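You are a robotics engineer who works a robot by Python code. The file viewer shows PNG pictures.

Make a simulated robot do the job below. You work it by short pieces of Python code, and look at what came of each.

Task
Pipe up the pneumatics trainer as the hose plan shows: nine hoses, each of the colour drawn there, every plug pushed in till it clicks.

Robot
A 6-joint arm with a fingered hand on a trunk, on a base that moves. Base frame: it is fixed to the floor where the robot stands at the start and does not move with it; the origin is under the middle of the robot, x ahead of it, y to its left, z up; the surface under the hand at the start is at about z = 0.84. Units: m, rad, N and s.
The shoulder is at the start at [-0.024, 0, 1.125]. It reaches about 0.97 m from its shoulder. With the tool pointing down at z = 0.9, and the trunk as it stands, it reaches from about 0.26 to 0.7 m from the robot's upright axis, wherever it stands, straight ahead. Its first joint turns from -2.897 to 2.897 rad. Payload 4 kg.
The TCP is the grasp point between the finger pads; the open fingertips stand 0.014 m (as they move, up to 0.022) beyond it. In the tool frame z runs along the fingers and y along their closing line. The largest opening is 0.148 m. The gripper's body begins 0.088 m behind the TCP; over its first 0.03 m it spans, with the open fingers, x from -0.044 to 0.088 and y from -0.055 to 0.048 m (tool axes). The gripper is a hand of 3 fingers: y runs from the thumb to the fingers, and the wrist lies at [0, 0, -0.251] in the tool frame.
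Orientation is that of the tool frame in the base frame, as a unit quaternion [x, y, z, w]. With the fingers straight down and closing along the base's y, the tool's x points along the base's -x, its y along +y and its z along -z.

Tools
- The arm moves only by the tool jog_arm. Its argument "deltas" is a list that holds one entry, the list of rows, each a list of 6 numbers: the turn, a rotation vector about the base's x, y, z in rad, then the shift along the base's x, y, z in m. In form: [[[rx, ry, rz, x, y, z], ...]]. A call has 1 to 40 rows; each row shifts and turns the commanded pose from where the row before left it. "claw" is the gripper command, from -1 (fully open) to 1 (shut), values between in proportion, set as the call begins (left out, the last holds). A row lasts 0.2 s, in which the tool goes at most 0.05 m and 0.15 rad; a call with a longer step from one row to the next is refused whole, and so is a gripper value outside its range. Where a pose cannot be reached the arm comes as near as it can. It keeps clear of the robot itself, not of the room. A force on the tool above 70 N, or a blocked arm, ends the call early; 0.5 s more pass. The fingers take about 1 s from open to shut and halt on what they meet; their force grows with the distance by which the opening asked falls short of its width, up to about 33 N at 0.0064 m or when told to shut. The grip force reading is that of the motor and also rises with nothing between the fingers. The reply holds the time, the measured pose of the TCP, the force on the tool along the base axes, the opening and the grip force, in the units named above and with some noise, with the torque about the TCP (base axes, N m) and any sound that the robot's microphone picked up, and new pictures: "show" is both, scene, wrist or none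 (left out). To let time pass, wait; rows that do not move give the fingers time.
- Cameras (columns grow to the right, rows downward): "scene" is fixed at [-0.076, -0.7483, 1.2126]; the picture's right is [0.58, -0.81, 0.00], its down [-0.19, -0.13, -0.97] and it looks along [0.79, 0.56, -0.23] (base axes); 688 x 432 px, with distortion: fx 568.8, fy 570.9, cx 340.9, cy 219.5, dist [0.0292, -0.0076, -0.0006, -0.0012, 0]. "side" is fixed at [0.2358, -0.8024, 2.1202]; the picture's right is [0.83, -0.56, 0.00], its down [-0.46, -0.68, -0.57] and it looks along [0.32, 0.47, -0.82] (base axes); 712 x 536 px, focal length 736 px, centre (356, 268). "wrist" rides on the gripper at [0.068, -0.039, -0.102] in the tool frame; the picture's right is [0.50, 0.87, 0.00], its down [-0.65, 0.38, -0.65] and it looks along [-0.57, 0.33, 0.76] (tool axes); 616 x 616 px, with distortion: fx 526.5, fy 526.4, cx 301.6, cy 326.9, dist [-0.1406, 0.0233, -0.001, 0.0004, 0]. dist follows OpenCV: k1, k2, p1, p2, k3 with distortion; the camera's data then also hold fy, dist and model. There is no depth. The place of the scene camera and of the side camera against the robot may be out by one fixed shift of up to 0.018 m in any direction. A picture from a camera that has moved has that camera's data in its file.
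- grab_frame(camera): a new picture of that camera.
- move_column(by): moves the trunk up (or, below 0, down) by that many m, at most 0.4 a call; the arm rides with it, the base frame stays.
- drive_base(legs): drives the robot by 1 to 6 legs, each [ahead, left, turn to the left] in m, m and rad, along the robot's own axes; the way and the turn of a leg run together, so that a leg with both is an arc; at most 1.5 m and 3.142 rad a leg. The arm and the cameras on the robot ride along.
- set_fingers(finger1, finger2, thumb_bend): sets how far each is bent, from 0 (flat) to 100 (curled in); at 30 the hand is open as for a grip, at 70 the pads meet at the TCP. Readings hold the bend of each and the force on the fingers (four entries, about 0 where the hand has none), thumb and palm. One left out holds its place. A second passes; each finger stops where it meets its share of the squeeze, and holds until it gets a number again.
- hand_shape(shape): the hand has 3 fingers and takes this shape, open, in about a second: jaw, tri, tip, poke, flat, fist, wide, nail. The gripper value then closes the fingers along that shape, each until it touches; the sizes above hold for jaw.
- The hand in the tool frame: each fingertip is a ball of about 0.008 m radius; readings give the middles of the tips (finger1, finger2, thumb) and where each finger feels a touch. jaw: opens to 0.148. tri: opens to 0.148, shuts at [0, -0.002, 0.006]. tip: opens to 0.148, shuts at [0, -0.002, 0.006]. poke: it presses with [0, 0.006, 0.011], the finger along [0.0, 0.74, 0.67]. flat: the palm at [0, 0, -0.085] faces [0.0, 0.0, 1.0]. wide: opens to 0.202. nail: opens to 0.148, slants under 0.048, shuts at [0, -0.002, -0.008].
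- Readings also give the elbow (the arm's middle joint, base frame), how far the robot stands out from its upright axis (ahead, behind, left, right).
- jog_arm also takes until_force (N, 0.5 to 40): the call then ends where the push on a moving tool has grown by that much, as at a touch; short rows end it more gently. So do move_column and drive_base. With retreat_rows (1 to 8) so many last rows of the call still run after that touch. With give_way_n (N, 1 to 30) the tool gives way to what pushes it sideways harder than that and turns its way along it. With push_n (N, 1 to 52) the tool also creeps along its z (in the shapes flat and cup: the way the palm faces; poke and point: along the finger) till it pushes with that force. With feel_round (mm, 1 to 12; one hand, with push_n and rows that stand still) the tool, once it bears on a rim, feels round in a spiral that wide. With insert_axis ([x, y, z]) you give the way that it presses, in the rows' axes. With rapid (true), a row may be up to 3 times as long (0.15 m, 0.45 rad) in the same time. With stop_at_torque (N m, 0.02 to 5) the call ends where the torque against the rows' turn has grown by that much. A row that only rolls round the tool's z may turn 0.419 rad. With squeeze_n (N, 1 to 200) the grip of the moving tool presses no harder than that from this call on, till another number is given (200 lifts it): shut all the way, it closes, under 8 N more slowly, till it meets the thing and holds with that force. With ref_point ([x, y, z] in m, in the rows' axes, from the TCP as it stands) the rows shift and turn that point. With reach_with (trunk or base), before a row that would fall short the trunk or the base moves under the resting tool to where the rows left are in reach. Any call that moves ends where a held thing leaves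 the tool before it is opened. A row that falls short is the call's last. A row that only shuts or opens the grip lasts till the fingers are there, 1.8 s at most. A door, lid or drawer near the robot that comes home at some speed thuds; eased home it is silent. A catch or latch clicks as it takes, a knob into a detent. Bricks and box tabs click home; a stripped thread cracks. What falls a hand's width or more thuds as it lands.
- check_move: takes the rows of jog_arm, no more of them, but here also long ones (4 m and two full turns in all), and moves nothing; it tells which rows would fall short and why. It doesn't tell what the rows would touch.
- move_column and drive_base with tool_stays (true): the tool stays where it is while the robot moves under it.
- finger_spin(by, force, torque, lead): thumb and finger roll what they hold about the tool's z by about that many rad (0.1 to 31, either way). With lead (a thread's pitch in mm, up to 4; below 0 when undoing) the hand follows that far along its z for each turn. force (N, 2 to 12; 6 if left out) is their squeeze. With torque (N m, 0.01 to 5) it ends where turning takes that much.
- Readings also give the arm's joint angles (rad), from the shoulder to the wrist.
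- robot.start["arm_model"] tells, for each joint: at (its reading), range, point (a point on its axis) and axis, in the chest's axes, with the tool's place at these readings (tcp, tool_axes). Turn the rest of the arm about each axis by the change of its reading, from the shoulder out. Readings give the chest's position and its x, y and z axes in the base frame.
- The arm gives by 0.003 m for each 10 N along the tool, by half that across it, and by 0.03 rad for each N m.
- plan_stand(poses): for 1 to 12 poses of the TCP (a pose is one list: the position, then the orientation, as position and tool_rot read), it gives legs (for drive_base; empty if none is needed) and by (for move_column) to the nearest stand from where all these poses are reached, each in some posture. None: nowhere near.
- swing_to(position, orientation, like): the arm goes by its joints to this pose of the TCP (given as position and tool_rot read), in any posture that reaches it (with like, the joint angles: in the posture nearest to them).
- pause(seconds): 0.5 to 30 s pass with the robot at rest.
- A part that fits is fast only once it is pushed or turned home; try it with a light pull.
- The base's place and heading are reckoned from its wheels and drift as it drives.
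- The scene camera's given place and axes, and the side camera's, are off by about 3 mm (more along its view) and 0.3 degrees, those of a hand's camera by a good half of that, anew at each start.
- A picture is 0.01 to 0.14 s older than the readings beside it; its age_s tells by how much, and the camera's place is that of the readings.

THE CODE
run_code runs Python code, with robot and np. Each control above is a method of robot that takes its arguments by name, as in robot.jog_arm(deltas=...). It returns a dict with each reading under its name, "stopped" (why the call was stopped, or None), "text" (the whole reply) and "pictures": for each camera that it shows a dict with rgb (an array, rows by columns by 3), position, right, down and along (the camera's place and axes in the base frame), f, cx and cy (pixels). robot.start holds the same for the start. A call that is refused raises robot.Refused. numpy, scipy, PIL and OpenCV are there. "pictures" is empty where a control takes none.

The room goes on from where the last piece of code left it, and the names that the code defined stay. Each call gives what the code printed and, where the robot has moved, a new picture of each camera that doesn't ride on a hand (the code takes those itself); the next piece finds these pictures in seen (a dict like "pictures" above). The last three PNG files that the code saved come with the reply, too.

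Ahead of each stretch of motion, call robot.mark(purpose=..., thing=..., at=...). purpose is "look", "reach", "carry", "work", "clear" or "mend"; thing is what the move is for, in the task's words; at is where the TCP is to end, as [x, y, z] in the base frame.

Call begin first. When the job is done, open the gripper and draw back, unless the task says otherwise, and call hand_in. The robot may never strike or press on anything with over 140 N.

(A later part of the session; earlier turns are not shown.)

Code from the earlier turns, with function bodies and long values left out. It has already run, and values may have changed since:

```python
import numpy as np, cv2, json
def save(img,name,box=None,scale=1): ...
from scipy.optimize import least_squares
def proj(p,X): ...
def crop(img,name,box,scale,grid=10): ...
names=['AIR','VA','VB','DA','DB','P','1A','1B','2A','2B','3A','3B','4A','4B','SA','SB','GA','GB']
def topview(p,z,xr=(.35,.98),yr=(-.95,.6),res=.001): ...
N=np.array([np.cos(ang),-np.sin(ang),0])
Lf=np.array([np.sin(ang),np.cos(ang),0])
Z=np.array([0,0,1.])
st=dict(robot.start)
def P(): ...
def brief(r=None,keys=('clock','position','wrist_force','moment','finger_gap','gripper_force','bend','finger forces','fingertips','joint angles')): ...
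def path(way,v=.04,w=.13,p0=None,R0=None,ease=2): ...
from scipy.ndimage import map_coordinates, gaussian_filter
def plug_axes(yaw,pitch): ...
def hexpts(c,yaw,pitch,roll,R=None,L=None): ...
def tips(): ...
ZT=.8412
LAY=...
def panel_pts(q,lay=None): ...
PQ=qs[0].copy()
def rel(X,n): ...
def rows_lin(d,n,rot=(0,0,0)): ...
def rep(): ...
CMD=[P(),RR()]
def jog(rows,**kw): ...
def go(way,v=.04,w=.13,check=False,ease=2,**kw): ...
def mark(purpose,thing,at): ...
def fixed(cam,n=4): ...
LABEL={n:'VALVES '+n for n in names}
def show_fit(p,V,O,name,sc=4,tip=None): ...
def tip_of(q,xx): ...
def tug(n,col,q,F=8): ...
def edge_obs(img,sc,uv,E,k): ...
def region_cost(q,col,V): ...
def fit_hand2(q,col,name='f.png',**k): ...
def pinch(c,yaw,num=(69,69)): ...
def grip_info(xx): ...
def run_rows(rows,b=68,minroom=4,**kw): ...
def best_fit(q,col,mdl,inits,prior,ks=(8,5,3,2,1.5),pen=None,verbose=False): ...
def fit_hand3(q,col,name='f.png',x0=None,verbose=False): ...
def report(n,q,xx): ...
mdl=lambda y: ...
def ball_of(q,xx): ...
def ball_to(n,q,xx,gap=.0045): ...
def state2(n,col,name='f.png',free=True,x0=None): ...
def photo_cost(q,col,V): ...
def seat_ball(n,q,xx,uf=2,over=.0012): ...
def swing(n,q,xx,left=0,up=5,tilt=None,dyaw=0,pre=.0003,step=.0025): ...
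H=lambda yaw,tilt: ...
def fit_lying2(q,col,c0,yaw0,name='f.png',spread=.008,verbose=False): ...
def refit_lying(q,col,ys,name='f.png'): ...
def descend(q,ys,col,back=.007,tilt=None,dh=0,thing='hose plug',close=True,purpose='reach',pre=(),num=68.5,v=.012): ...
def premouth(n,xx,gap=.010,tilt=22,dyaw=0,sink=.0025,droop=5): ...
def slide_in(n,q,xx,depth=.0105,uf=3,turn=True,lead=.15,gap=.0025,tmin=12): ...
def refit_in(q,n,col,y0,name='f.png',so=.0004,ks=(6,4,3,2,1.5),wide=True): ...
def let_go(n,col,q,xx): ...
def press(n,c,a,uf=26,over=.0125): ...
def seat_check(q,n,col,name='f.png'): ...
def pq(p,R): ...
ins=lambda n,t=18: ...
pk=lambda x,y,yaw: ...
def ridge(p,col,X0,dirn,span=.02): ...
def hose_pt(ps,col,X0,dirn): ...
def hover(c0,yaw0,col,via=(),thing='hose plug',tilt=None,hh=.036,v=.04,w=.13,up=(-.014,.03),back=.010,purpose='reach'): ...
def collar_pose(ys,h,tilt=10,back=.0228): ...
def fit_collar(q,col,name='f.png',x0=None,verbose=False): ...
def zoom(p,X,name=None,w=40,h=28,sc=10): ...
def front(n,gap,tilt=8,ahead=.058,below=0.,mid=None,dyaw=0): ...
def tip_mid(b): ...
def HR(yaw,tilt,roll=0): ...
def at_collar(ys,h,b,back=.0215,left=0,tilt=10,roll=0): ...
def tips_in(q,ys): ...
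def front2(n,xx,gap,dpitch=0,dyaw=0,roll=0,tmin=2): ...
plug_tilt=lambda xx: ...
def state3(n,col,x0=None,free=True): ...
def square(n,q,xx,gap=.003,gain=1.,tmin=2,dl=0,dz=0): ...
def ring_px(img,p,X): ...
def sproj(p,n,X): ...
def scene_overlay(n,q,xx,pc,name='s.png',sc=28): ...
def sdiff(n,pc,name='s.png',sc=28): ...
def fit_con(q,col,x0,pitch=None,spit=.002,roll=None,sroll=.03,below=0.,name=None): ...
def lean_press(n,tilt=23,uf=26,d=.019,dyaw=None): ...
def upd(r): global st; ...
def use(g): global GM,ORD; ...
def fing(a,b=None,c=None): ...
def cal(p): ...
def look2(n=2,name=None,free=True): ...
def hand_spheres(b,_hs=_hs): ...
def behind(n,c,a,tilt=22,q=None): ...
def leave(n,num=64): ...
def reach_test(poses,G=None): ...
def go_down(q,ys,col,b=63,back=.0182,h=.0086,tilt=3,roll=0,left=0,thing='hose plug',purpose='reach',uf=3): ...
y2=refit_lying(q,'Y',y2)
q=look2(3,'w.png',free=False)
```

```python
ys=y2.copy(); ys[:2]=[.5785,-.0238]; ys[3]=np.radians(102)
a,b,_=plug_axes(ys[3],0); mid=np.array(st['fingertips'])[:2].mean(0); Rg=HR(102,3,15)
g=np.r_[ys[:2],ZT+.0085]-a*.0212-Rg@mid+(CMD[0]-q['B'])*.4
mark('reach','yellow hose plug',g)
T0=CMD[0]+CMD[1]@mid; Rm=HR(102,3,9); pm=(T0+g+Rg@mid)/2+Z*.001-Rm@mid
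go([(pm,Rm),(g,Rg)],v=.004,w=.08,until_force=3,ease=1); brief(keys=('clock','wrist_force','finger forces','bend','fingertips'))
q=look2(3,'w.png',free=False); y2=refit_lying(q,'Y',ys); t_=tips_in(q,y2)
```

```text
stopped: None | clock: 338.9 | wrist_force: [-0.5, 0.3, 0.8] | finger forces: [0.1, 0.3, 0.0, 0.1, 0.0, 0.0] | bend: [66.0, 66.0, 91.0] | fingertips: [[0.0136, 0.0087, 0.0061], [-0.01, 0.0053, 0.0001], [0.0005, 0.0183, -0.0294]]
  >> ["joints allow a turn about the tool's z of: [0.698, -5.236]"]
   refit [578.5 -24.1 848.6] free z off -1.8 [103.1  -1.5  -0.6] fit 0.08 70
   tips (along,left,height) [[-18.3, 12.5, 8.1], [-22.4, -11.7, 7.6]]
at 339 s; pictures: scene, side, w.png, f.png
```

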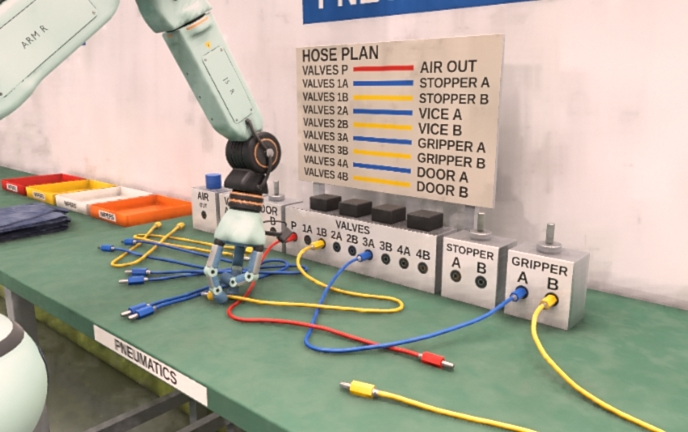

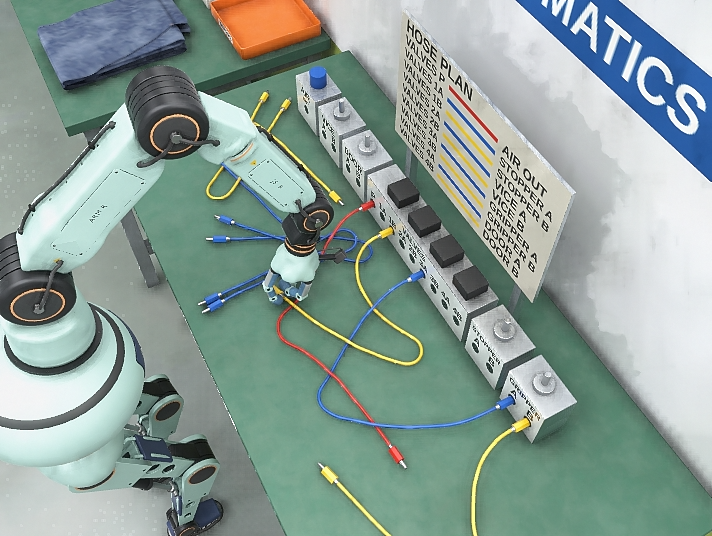

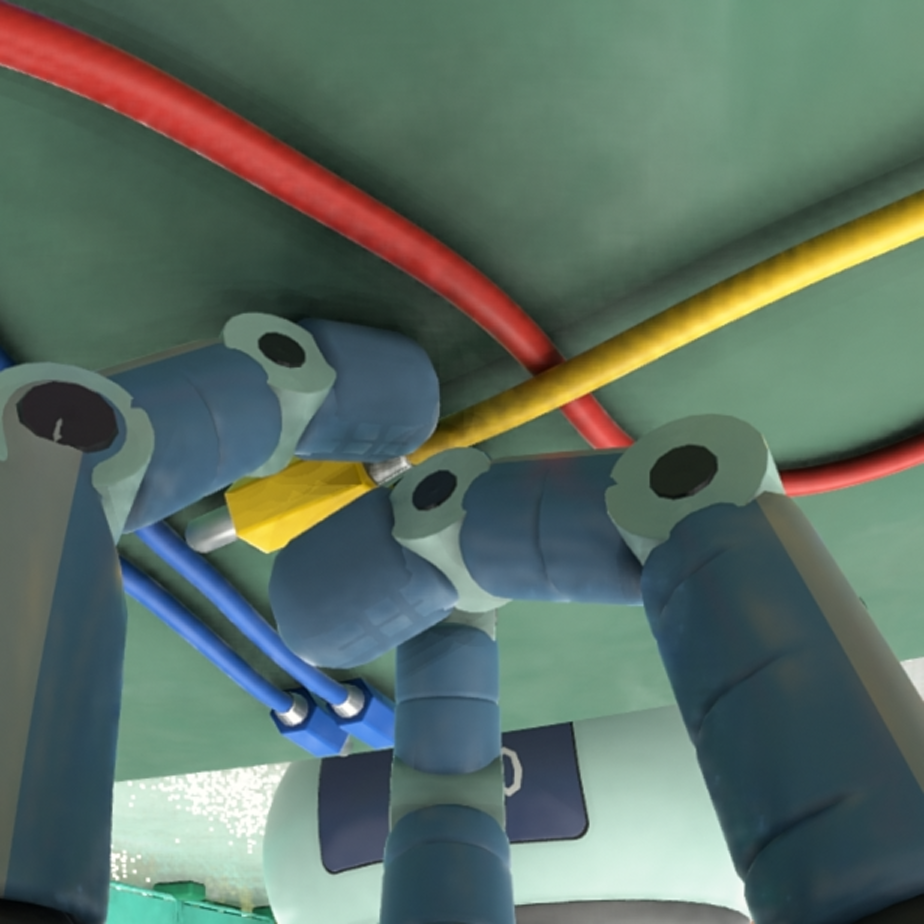

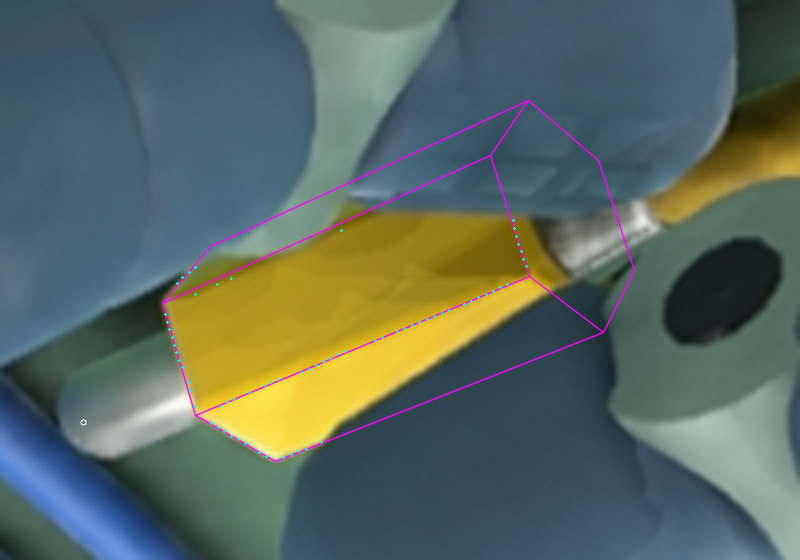

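```python
fing(73,69.5,99); brief(keys=('clock','wrist_force','bend','finger forces','fingertips'))
def hg(): ft=np.array(st['fingertips']); return round(np.linalg.norm(ft[0]-ft[1])*500,1)
print('half gap',hg()); q0=look2(2,free=False)
mark('carry','yellow hose plug to STOPPER B',P()+Z*.03)
def lift(ds=(.002,.004,.007,.009,.008)):
    z0=CMD[0][2]; r=jog([[0,0,0,0,0,d_] for d_ in ds])
    if r['stopped']:
        print(r['stopped']); rest=z0+sum(ds)-CMD[0][2]
        if rest>.004: jog(rows_lin(Z*rest,int(np.ceil(rest/.008))))
    brief(keys=('clock','position','wrist_force','bend','finger forces','fingertips')); print('half gap',hg())
lift()
q=look2(3); xx=fit_collar(q,'Y')
save(np.hstack([crop(q0['rgb'],None,(100,180,400,400),3,0),crop(q['rgb'],None,(100,180,400,400),3,0)]),'w.png')
```

```text
stopped: None | clock: 339.8 | wrist_force: [-0.4, -0.9, 3.8] | bend: [68.0, 69.0, 99.0] | finger forces: [0.0, 3.9, 0.1, 0.0, 0.0, 0.0] | fingertips: [[0.0101, 0.0056, 0.0067], [-0.0062, 0.0044, 0.0017], [0.001, 0.0205, -0.0432]]
  >> ['mean force: [0.14, -0.26, 2.39]', 'touch: [-, [-0.0111, 0.0017, 0.0158], -]']
half gap 8.5
stopped: None | clock: 341.2 | position: [0.5858, -0.0505, 0.8802] | wrist_force: [-0.7, -0.7, -0.7] | bend: [68.0, 69.0, 99.0] | finger forces: [0.0, 0.1, 0.0, 0.0, 0.1, 0.0] | fingertips: [[0.0101, 0.0056, 0.0067], [-0.0064, 0.0045, 0.0034], [0.0004, 0.0208, -0.0436]]
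  >> ["joints allow a turn about the tool's z of: [0.698, -5.236]"]
half gap 8.4
at collar: centre [ 0.8 28.2  7.4] along,side,below [23.3  0.4  1.2] yaw,pitch,roll [  3.5   2.9 -14.3] fit 0.07 98 sd [0.6 0.6 0.9 0.6 0.7 0.5]
at 341 s; pictures: scene, side, f.png, w.png
```

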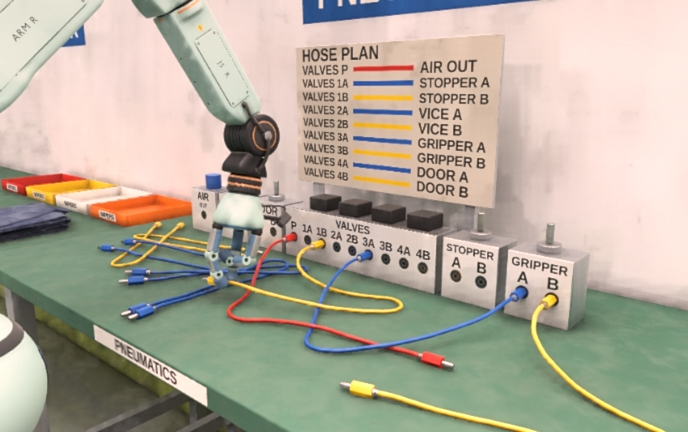

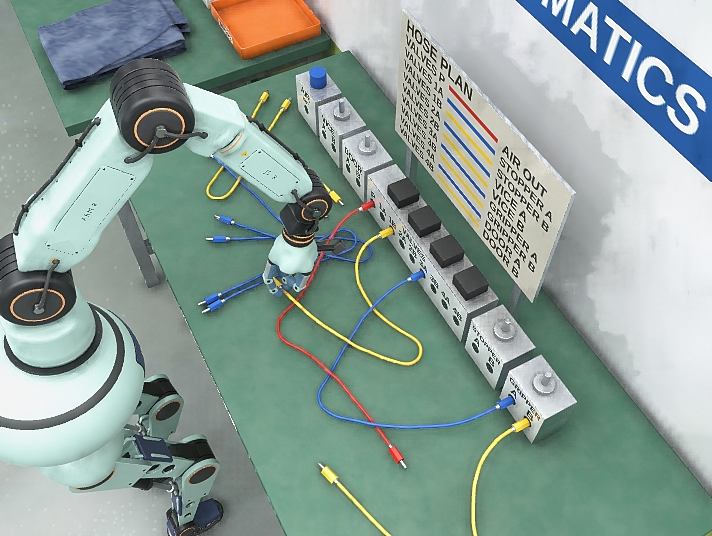

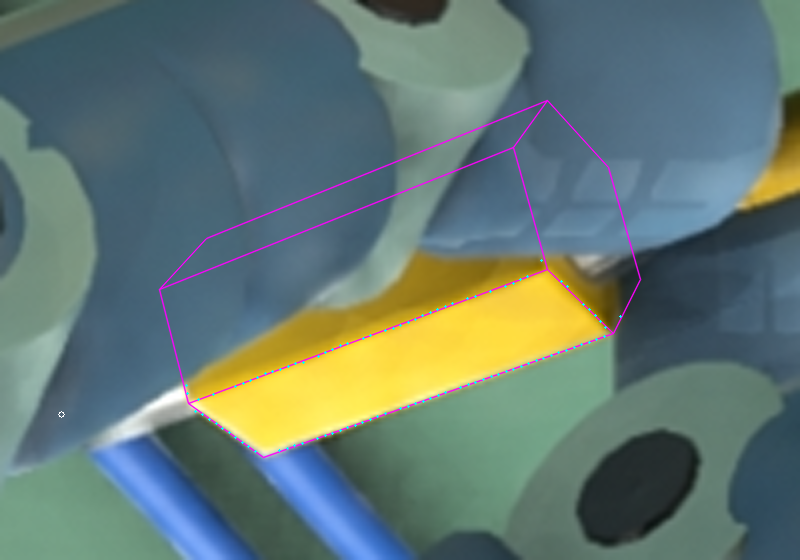

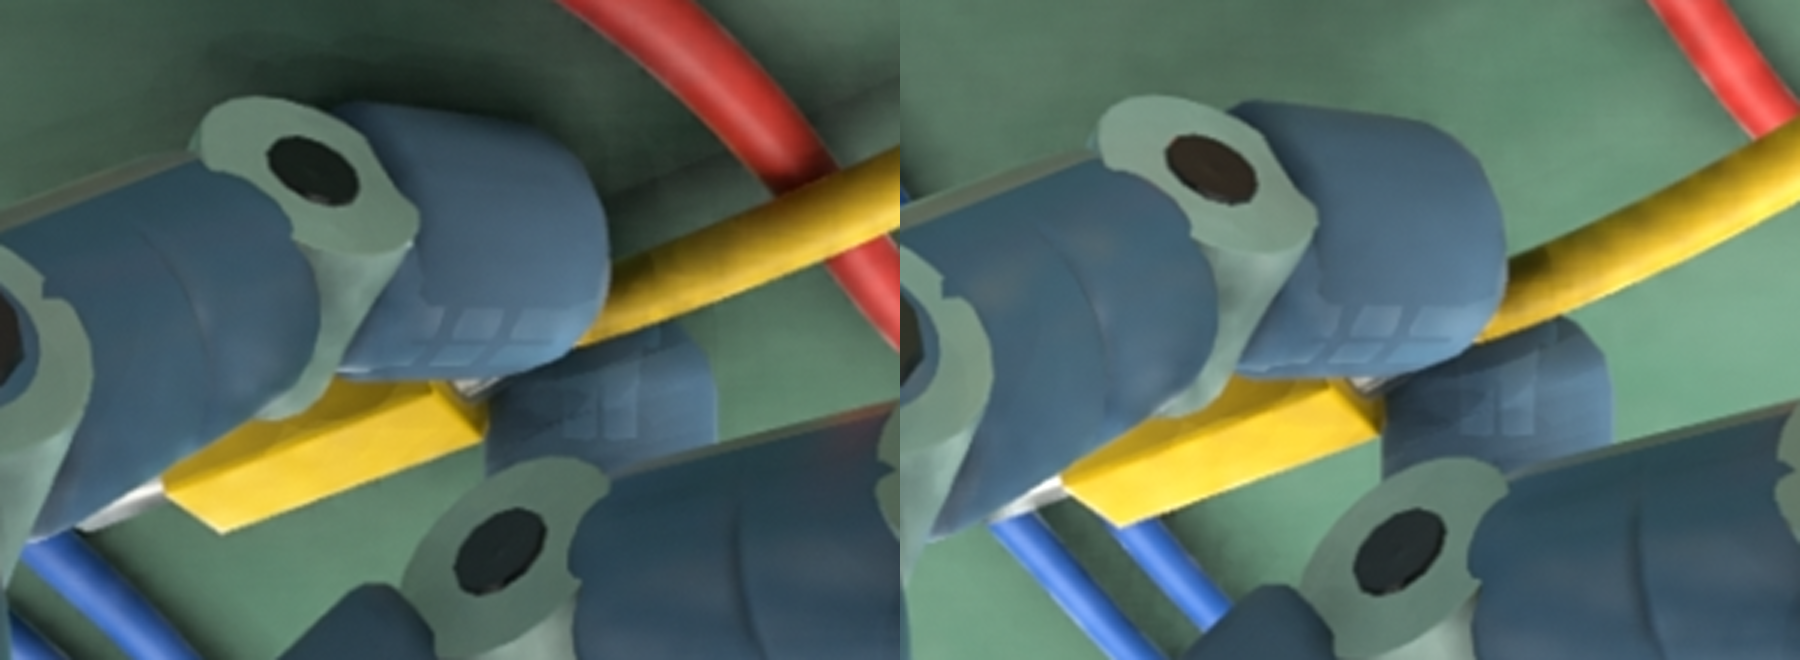

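```python
CUR='SB'; SK=panel_pts(PQ)
def via(x_,y_,h_,yaw,tilt=4,roll=0):
    R=HR(yaw,tilt,roll); return np.array([x_,y_,ZT+h_])-R@np.array(st['fingertips'])[:2].mean(0),R
g,Rg=front2('SB',xx,.014,dyaw=2)
way=[via(.52,-.085,.055,130,4,11),via(.455,-.17,.06,165,4,7),via(.43,-.28,.06,200,4,3),via(.445,-.39,.06,232),via(.50,-.47,.062,270),via(.59,-.475,.065,315),via(.68,-.428,.06,345),(g,Rg)]
mark('carry','yellow hose plug to STOPPER B',g)
r=run_rows(path(way,.028,.125,p0=CMD[0],R0=CMD[1]),b=69); rep()
q,xx=state3('SB','Y',x0=xx)
ps=fixed('side'); save(topview(ps,ZT+0.006,xr=(0.38,0.98),yr=(-0.72,0.3),res=0.001),'b.png')
```

```text
39 rows, least room 37.5 every row is in reach
stopped: None | clock: 349.3 | wrist_force: [-0.1, -0.4, -0.3] | bend: [67.0, 69.0, 99.0] | finger forces: [0.0, 0.0, 0.1, 0.0, 0.0, 0.0] | fingertips: [[0.0104, 0.0069, 0.0076], [-0.0069, 0.0032, 0.0016], [0.0004, 0.0208, -0.0436]] | joint angles: [0.721, 1.107, 0.0, 0.716, 0.129, 1.173, -2.777]
  >> ["joints allow a turn about the tool's z of: [5.76, -0.175]"]
   tips rel [-69.    0.3  -0.2] thumb [-55.9  -0.5  48.8] F(N,L,Z) [-0.1 -0.4 -0.3]
   no sockets seen
   half gap 9.3
at collar: centre [ 6.2 32.7 12.5] along,side,below [28.7  2.   4.1] yaw,pitch,roll [-4.9  7.6 24.6] fit 0.07 69 sd [0.7 0.7 1.1 0.9 1.3 0.3]
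tip rel SB [-11.8   8.7  -8.8] meets face at [10.2 -9.7] dir left,up deg [ 7.  -4.2] room 40.1
   grip along,below 28.7 4.6
at 360 s; pictures: scene, side, f.png, w.png, b.png
```

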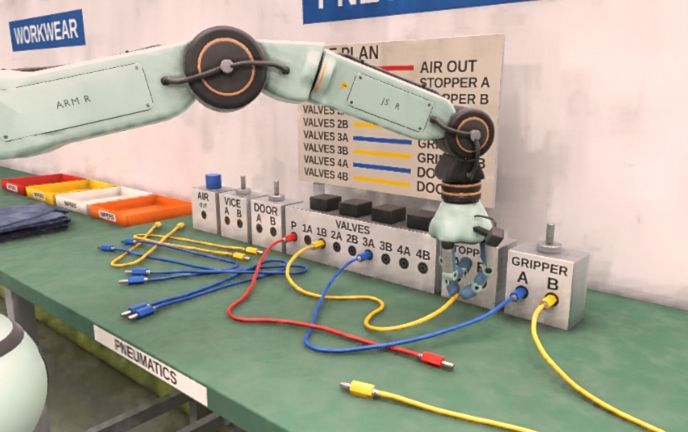

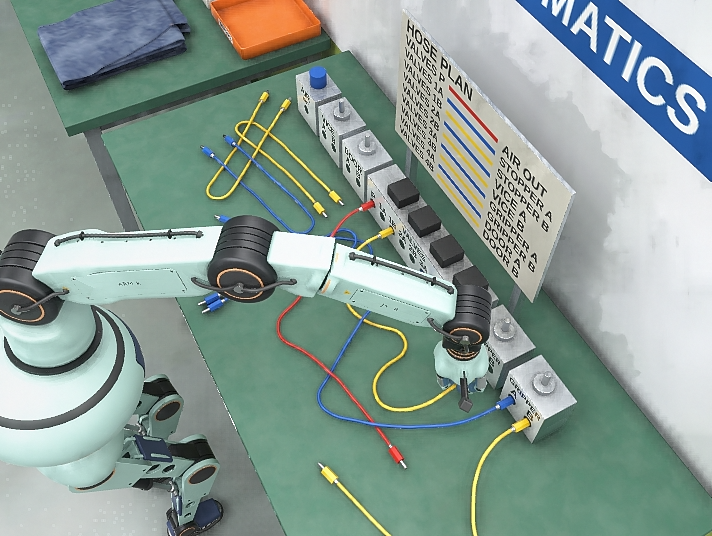

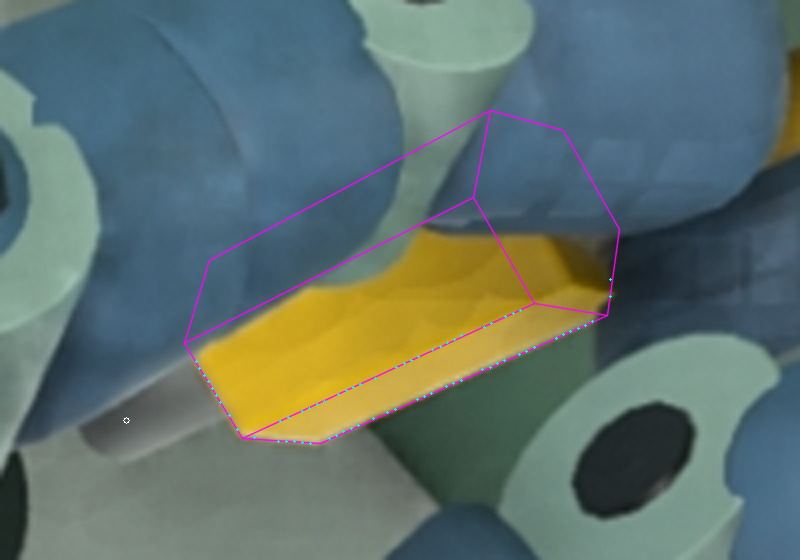

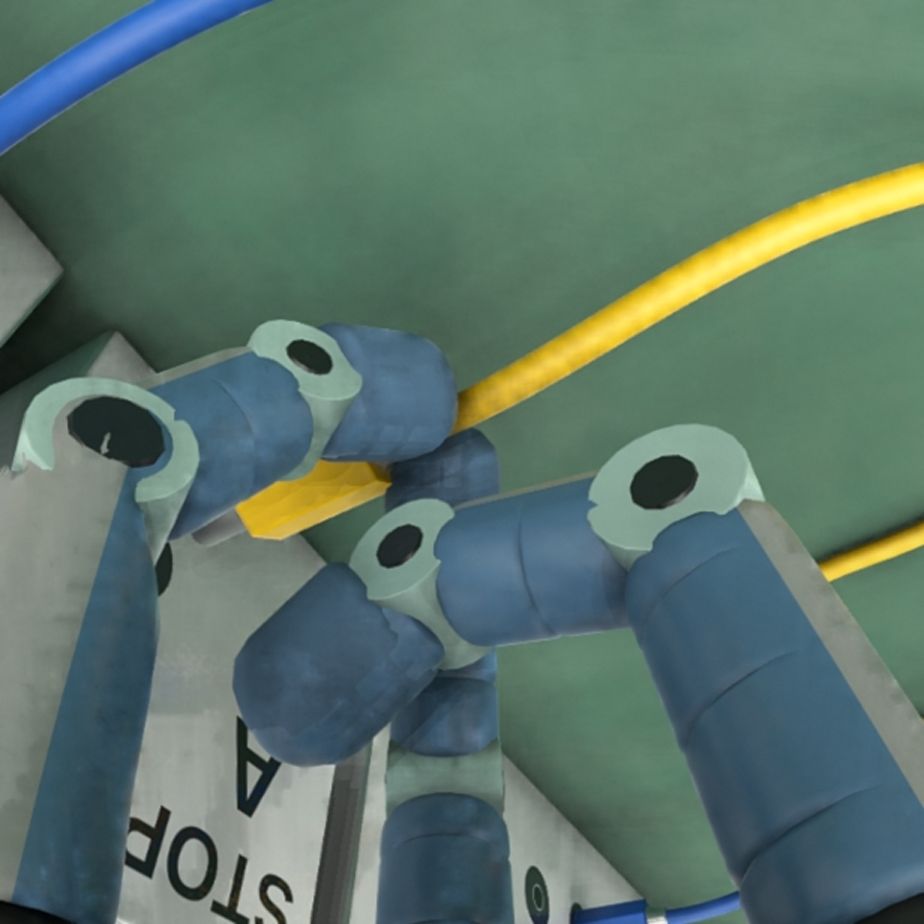

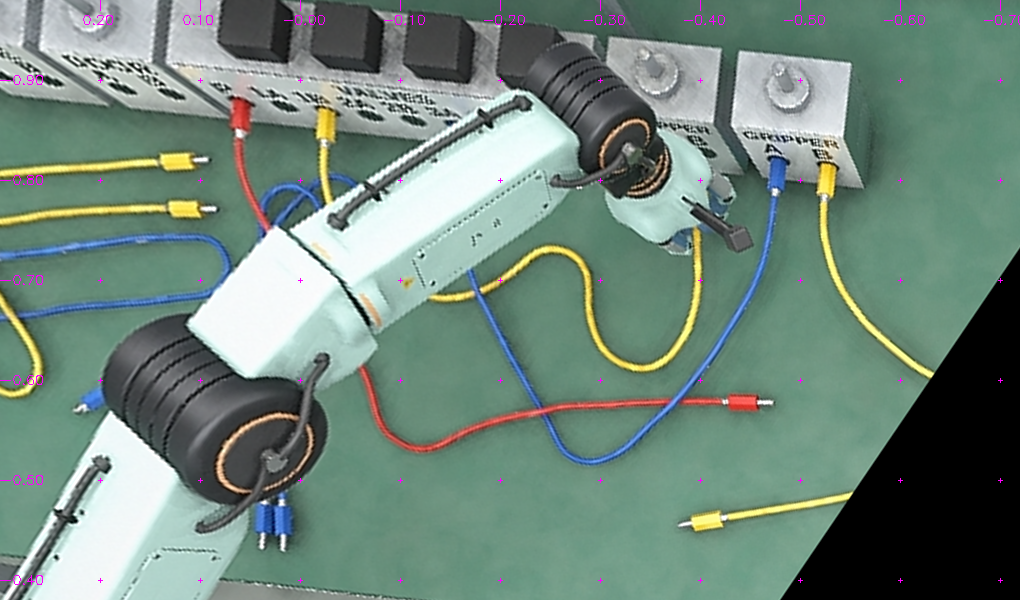

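```python
def fit_pinch(q,col,x0,name='f.png',n=14,spread=(.1,.1,.25),verbose=False,along=(.0205,.026)):
    """plug held at the collar: many starts, the hose axis kept between the tips"""
    Rt,T=q['Rt'],q['T']; ft=np.array(q['st']['fingertips']); mid=(ft[0]+ft[1])/2; rng=np.random.default_rng(0)
    mdl=lambda y: T+hexpts(y[:3],np.pi/2+y[3],y[4],y[5])@Rt.T; cand=[]
    for i in range(700):
        an=x0[3:]+rng.normal(0,1,3)*spread; ax=plug_axes(np.pi/2+an[0],an[1])
        y0=np.r_[mid+rng.uniform(*along)*ax[0]+rng.normal(0,.0007)*ax[1]+rng.normal(-.0007,.0013)*ax[2],an]
        c_,n_=photo_cost(q,col,mdl(y0)); cand.append((c_-n_*2,y0))
    cand.sort(key=lambda t:t[0]); inits=[t[1] for t in cand[:n]]+[np.array(x0)]
    def pv(y):
        ax=plug_axes(np.pi/2+y[3],y[4]); d=y[:3]-mid; return np.array([d@ax[1]/.0008,(d@ax[2]+.0007)/.0016])
    b=best_fit(q,col,mdl,inits,lambda y:np.tile(pv(y)*.4/3,9),ks=(5,3,2,1.5),pen=lambda y:2*(pv(y)**2).sum(),verbose=verbose)
    if b is None: print('no plug in hand'); save(q['rgb'],name); return None
    y,O,md,sd=b[1]; y[5]=(y[5]+np.pi/6)%(np.pi/3)-np.pi/6; ax=plug_axes(np.pi/2+y[3],y[4]); d=y[:3]-mid
    print('   pinch fit: along,left,up',(np.array([d@ax[0],-d@ax[1],-d@ax[2]])*1e3).round(1),'yaw,pitch,roll',np.degrees(y[3:]).round(1),'fit',round(md,2),len(O),'cost',b[2],'sd',(sd*[1e3,1e3,1e3,57,57,57]).round(1))
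    show_fit(q,mdl(y),O,name); return y
def rings(q,name='w.png',sc=1.5):
    im=cv2.resize(q['rgb'],None,fx=sc,fy=sc,interpolation=cv2.INTER_CUBIC); th=np.linspace(0,2*np.pi,40)
    for n in names:
        if np.linalg.norm(SK[n]-q['T'])<.25 and (SK[n]-q['position'])@q['along']>.05:
            uv=(proj(q,SK[n]+.011*(np.outer(np.cos(th),Lf)+np.outer(np.sin(th),Z)))+.5)*sc-.5
            if np.abs(uv).max()<1500: cv2.polylines(im,[np.round(uv*16).astype(np.int32)],True,(255,0,255),1,cv2.LINE_AA,4)
    save(im,name)
q=look2(3); x0=xx.copy(); x0[5]=.35
xx=fit_pinch(q,'Y',x0,verbose=True); report('SB',q,xx); rings(q)
pc=fixed('scene',6); scene_overlay('SB',q,xx,pc)
```

```text
83.0 1143 84 [ 2.3 27.7  6.9] [-2.2  3.7 23.7]
81.9 1145 85 [ 2.3 27.7  6.9] [-2.2  3.7 23.6]
81.8 1144 84 [ 2.3 27.7  6.9] [-2.2  3.7 23.6]
80.9 1146 84 [ 2.3 27.7  6.9] [-2.3  3.7 23.6]
80.8 1144 84 [ 2.3 27.8  7. ] [-2.2  3.7 23.6]
80.6 1147 82 [ 2.4 27.8  7. ] [-2.3  3.8 23.5]
80.5 1144 84 [ 2.3 27.7  7. ] [-2.2  3.7 23.6]
80.4 1146 84 [ 2.3 27.7  6.9] [-2.2  3.7 23.6]
   pinch fit: along,left,up [22.8 -0.3 -0.9] yaw,pitch,roll [-2.2  3.7 23.7] fit 0.07 84 cost 1143 sd [0.4 0.5 0.6 0.4 0.5 0.3]
tip rel SB [-16.8   3.3  -1.5] meets face at [ 4.6 -1.6] dir left,up deg [ 4.3 -0.3] room 40.1
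   grip along,below 22.8 0.9
   zoom px per mm: Z [  0.8 -16. ] L [-15.1  -3.8] N [ 8.3 -4.3]
at 376 s; pictures: f.png, w.png, s.png
```

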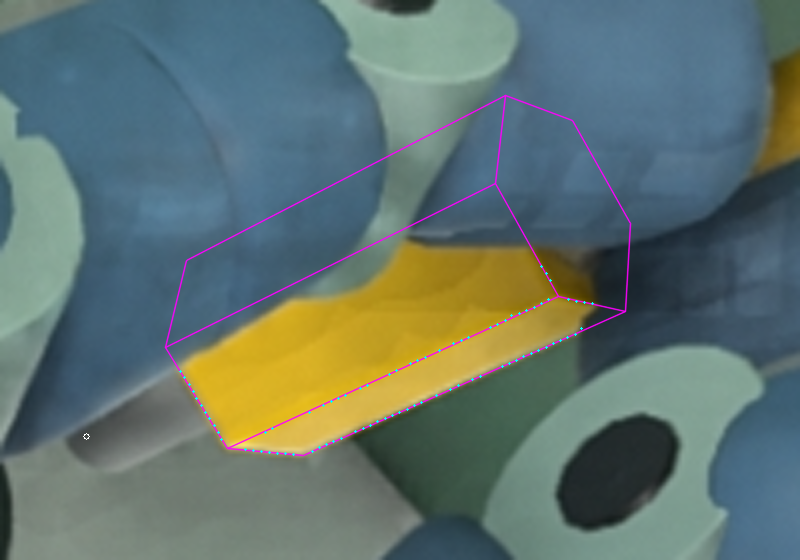

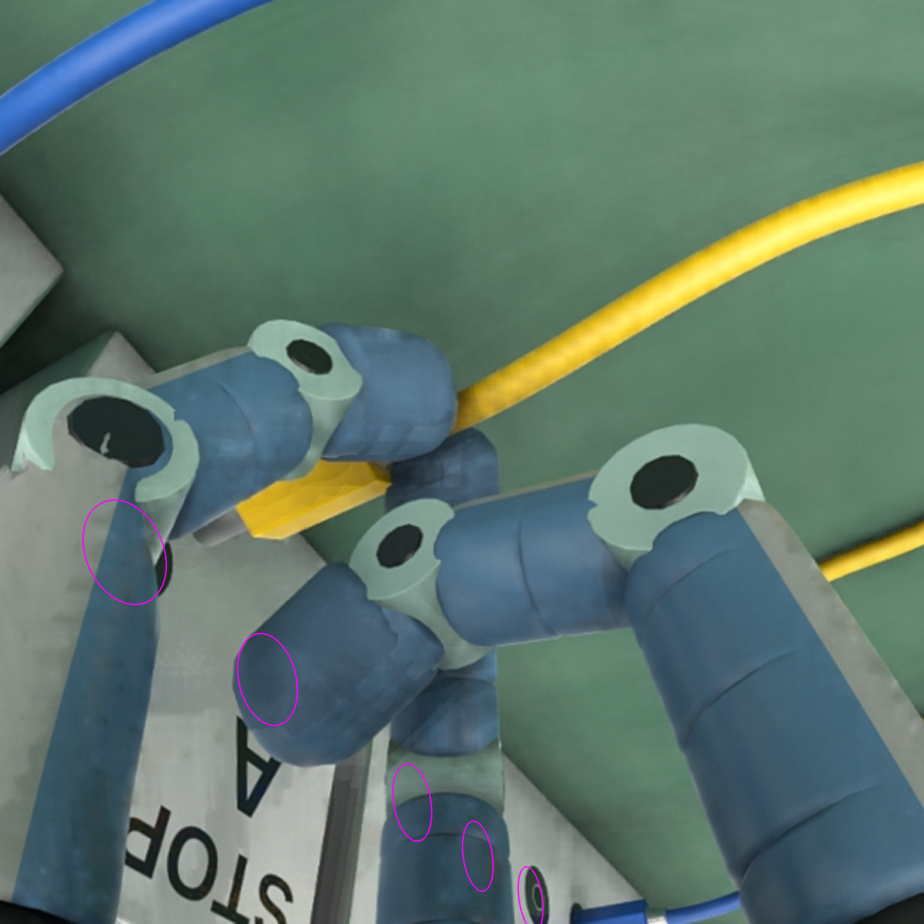

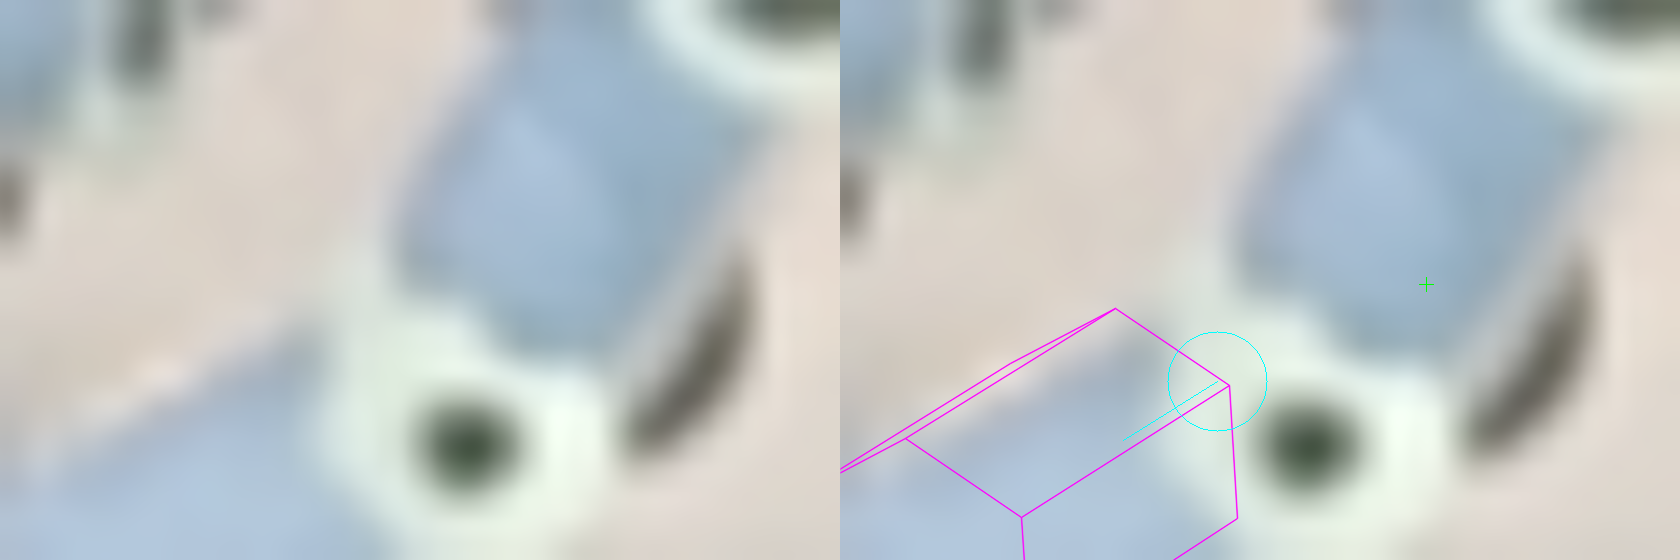

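```python
PSH=np.array([-.0015,.0002,.0003])   # usual panel shift (N,L,Z)
def panel_fit(q,n,span=.22,sp=(.001,.0007,.0006),verbose=True):
    global SK
    base=panel_pts(PQ); B=np.array([N,Lf,Z]); img=q['rgb']; g=gaussian_filter(img.astype(np.float32).mean(2),.5); sat=np.ptp(img.astype(np.float32),axis=2)
    th=np.linspace(0,2*np.pi,72,endpoint=False); circ=.011*(np.outer(np.cos(th),Lf)+np.outer(np.sin(th),Z)); d=PSH.copy(); cnt={}
    for k_ in (7,4,2.5):
        ob=[]; cnt={}
        for m in names:
            if abs(LAY[m]-LAY[n])>span or (base[m]-q['position'])@q['along']<.05: continue
            X=base[m]+circ; v=(X-q['position'])@np.array([q['right'],q['down'],q['along']]).T
            if (np.hypot(v[:,0],v[:,1])/v[:,2]).min()>.85: continue
            uv=proj(q,X+d@B); t=np.roll(uv,-1,0)-np.roll(uv,1,0); nn=np.c_[t[:,1],-t[:,0]]; nn/=np.linalg.norm(nn,axis=1,keepdims=True); nn*=np.sign(((uv-uv.mean(0))*nn).sum(1))[:,None]
            s=np.arange(-k_-2.5,k_+2.51,.25)
            for j in range(len(th)):
                pts=uv[j]+np.outer(s,nn[j])
                if pts.min()<2 or pts.max()>613: continue
                pr=map_coordinates(g,pts.T[::-1],order=1); ss=map_coordinates(sat,pts.T[::-1],order=1); G=pr[12:]-pr[:-12]; i=G.argmax()
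                lo,hi=pr[max(i-2,0)],pr[min(i+14,len(s)-1)]
                if i<1 or i>len(G)-2 or hi-lo<35 or lo>50 or ss[i+12]>20 or ss[i]>19: continue
                e=np.interp((lo+hi)/2,np.maximum.accumulate(pr[i:i+13]),s[i:i+13]); ob.append(np.r_[X[j],uv[j]+e*nn[j],nn[j],1/(1+(abs(LAY[m]-LAY[n])/.09)**2)]); cnt[m]=cnt.get(m,0)+1
        if len(ob)<6: break
        ob=np.array(ob); f=lambda d_: np.r_[((proj(q,ob[:,:3]+d_@B)-ob[:,3:5])*ob[:,5:7]).sum(1)*ob[:,7]**.5/1.2,(d_-PSH)/np.array(sp)]
        o=least_squares(f,d,x_scale=.001,loss='soft_l1',f_scale=.5); d=o.x
    if verbose: print('   ring arcs',cnt,'shift',(d*1e3).round(1))
    SK={k:v+d@B for k,v in base.items()}; return d
panel_fit(q,'SB'); report('SB',q,xx)
p1,R1=square('SB',q,xx,gap=.004,gain=.8); mark('carry','yellow hose plug to STOPPER B',p1)
go([(p1,R1)],v=.006,w=.04,ease=1); rep()
def state4(n,col,x0,free=True,nf=2,**k):
    q=look2(nf,free=free); panel_fit(q,n); xx=fit_pinch(q,col,x0,**k)
    if xx is not None: report(n,q,xx)
    rings(q); return q,xx
q,xx=state4('SB','Y',xx,n=5,spread=(.04,.04,.08))
```

```text
ring arcs {'3B': 2, 'SB': 14} shift [-1.8  0.1  0.1]
tip rel SB [-14.9   3.2  -1.6] meets face at [ 4.4 -1.7] dir left,up deg [ 4.3 -0.3] room 40.1
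   grip along,below 22.8 0.9
   tips rel [-54.4   0.2   2.1] thumb [-41.4  -1.2  51.2] F(N,L,Z) [ 0.6 -0.  -0.8]
Traceback (most recent call last):
  File "code191", line 33, in <module>
    q,xx=state4('SB','Y',xx,n=5,spread=(.04,.04,.08))
         ~~~~~~^^^^^^^^^^^^^^^^^^^^^^^^^^^^^^^^^^^^^^
TypeError: state4() got multiple values for argument 'n'
at 377 s; pictures: scene, side
```

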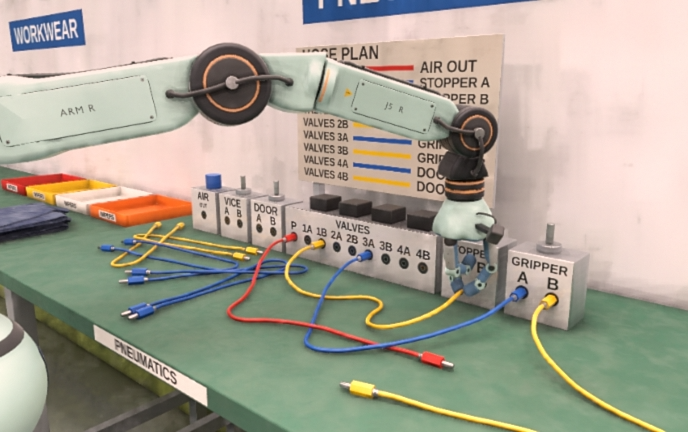

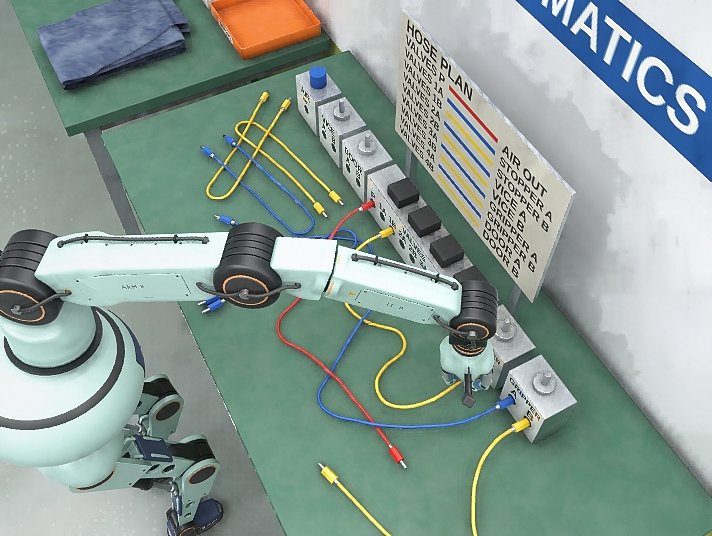

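```python
def state4(n,col,x0,free=True,nf=2,near=False):
    q=look2(nf,free=free); panel_fit(q,n); xx=fit_pinch(q,col,x0,**(dict(n=5,spread=(.04,.04,.08)) if near else {}))
    if xx is not None: report(n,q,xx)
    rings(q); return q,xx
q,xx=state4('SB','Y',xx,near=True)
```

```text
ring arcs {'3B': 2, '4A': 2, 'SB': 29} shift [-2.   0.2  0.2]
   pinch fit: along,left,up [23.1 -0.1 -1.3] yaw,pitch,roll [-3.  4. 21.] fit 0.05 93 cost 1044 sd [0.5 0.5 0.7 0.4 0.5 0.3]
tip rel SB [-2.4  1.7 -0.5] meets face at [ 1.7 -0.5] dir left,up deg [ 1.8 -0.7] room 28.2
   grip along,below 23.1 1.3
at 384 s; pictures: f.png, w.png
```

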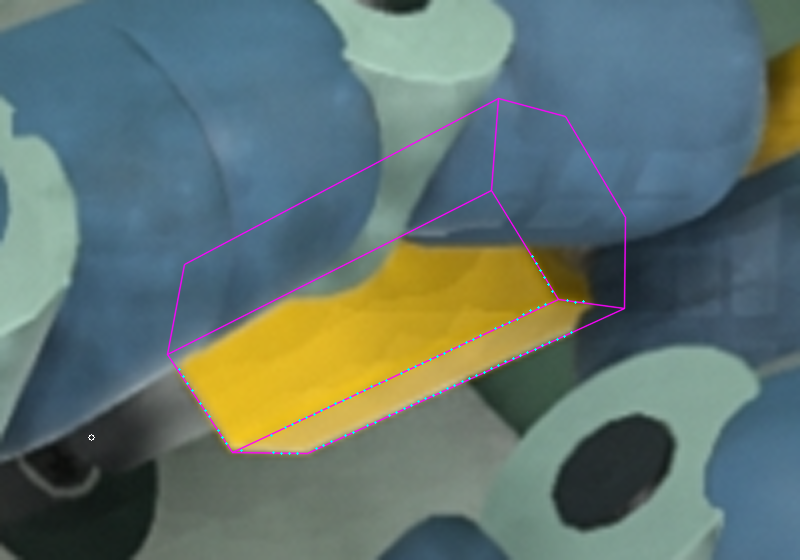

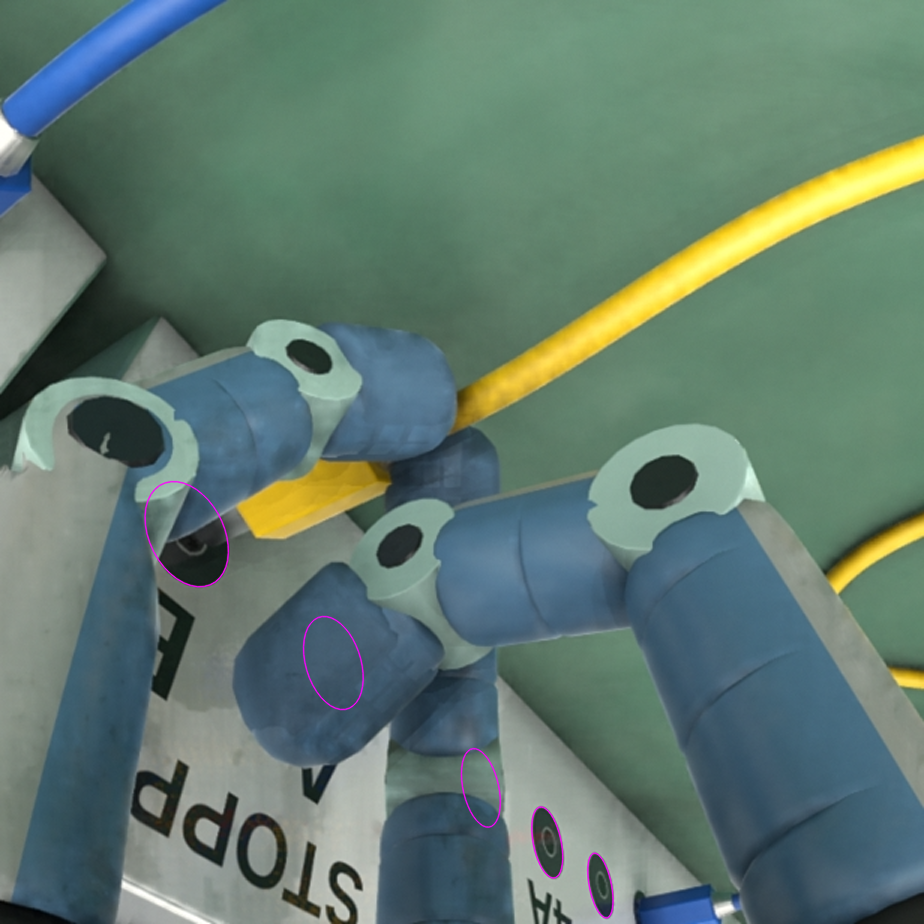

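```python
def go_in(n,q,xx,gain=.9,uf=3.5,depth=.0105):
    t=rel(tip_of(q,xx)[0],n); lat=-(Lf*t[1]+Z*t[2])*gain; f0=max(0,-t[0]-.0018); d=depth-t[0]-f0
    rows=rows_lin(lat+N*f0,max(1,int(np.ceil(np.linalg.norm(lat+N*f0)/.003))))+rows_lin(N*d,int(np.ceil(d/.0022)))
    t0=rel(tips()[:2].mean(0),n); mark('work','plug into '+LABEL[n],CMD[0]+lat+N*(depth-t[0]))
    r=jog(rows,until_force=uf); brief(keys=('clock','wrist_force','bend','finger forces','fingertips')); rep()
    dep=t[0]+rel(tips()[:2].mean(0),n)[0]-t0[0]; print('   depth by travel',round(dep*1e3,1)); return dep
dep=go_in('SB',q,xx)
q,x2=state4('SB','Y',xx,free=False,near=True)
```

```text
stopped: stopped in row 7: the force on the tool changed by as much as was asked; the commanded pose now lies on the row's line, as far along as the tool got | clock: 386.2 | wrist_force: [-1.8, -0.5, 0.2] | bend: [68.0, 69.0, 99.0] | finger forces: [0.0, 0.8, 0.0, 0.0, 0.0, 0.0] | fingertips: [[0.0088, 0.0062, 0.0077], [-0.0069, 0.0043, 0.0028], [0.0004, 0.0208, -0.0436]]
  >> ['touch: [-, [-0.0143, -0.0006, 0.005], -]', "joints allow a turn about the tool's z of: [5.585, -0.175]", "stopped in row 7: the force on the tool changed by as much as was asked; the commanded pose now lies on the row's line, as far along as the tool got"]
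   tips rel [-46.7  -1.4   1.6] thumb [-33.9  -2.2  51.3] F(N,L,Z) [-1.7 -0.7  0.2]
   depth by travel 5.1
   ring arcs {'4B': 16, 'SB': 27} shift [-3.5  0.1  0.2]
   pinch fit: along,left,up [22.3 -0.2 -1.1] yaw,pitch,roll [-4.9  3.8 22.4] fit 0.06 74 cost 1433 sd [0.5 0.5 0.7 0.4 0.6 0.3]
tip rel SB [ 5.8  0.6 -0.6] meets face at [ 0.3 -0.6] dir left,up deg [ 3.3 -0.4] room 20.9
   grip along,below 22.3 1.1
at 386 s; pictures: scene, side, f.png, w.png
```

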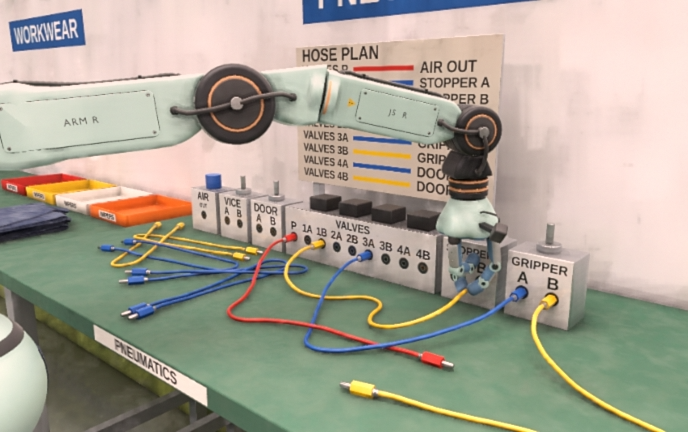

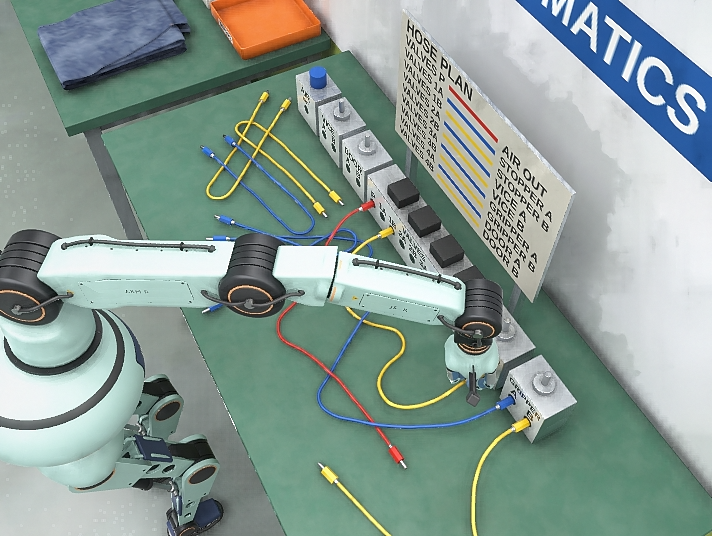

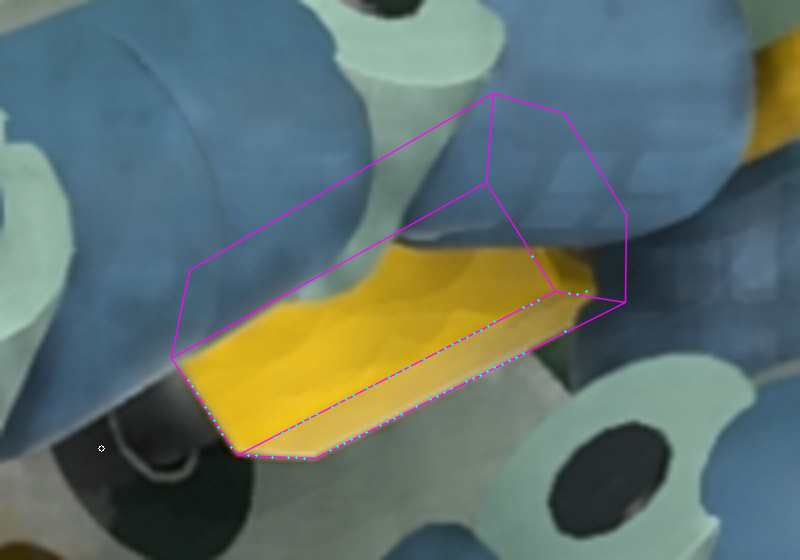

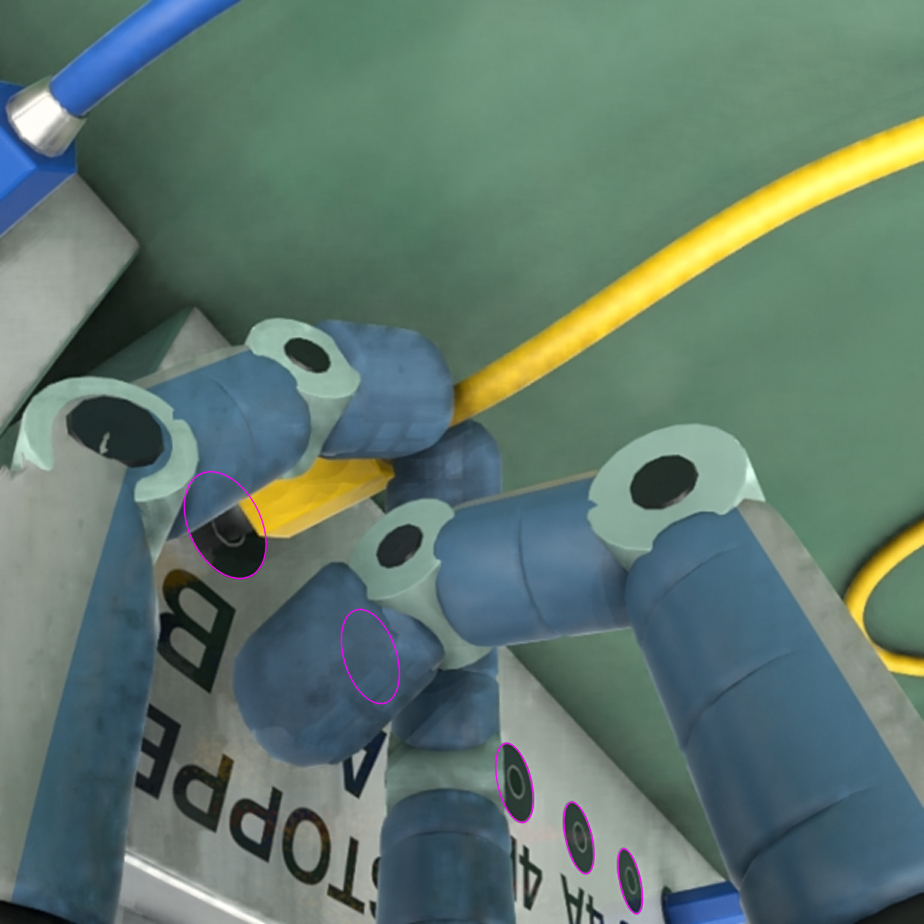

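```python
s_=lean_press('SB',tilt=19,uf=26,d=.023); print('snap',s_)
```

```text
stopped: None | clock: 389.3 | wrist_force: [-5.9, 4.3, 2.8] | bend: [72.0, 76.0, 99.0] | finger forces: [0.0, 8.6, 0.1, 0.0, 5.9, 0.0] | fingertips: [[0.0047, -0.0075, 0.0055], [-0.0021, 0.0013, -0.006], [0.0004, 0.0208, -0.0436]]
  >> ['touch: [-, [-0.0005, 0.004, 0.0049], [-0.0005, 0.0011, 0.0012]]', "joints allow a turn about the tool's z of: [5.76, 0.0]", 'heard: snap']
   tips rel [-32.6   2.    5.3] thumb [-24.3   0.5  54.1] F(N,L,Z) [-6.3  3.6  2.8]
snap True
at 389 s; pictures: scene, side
```

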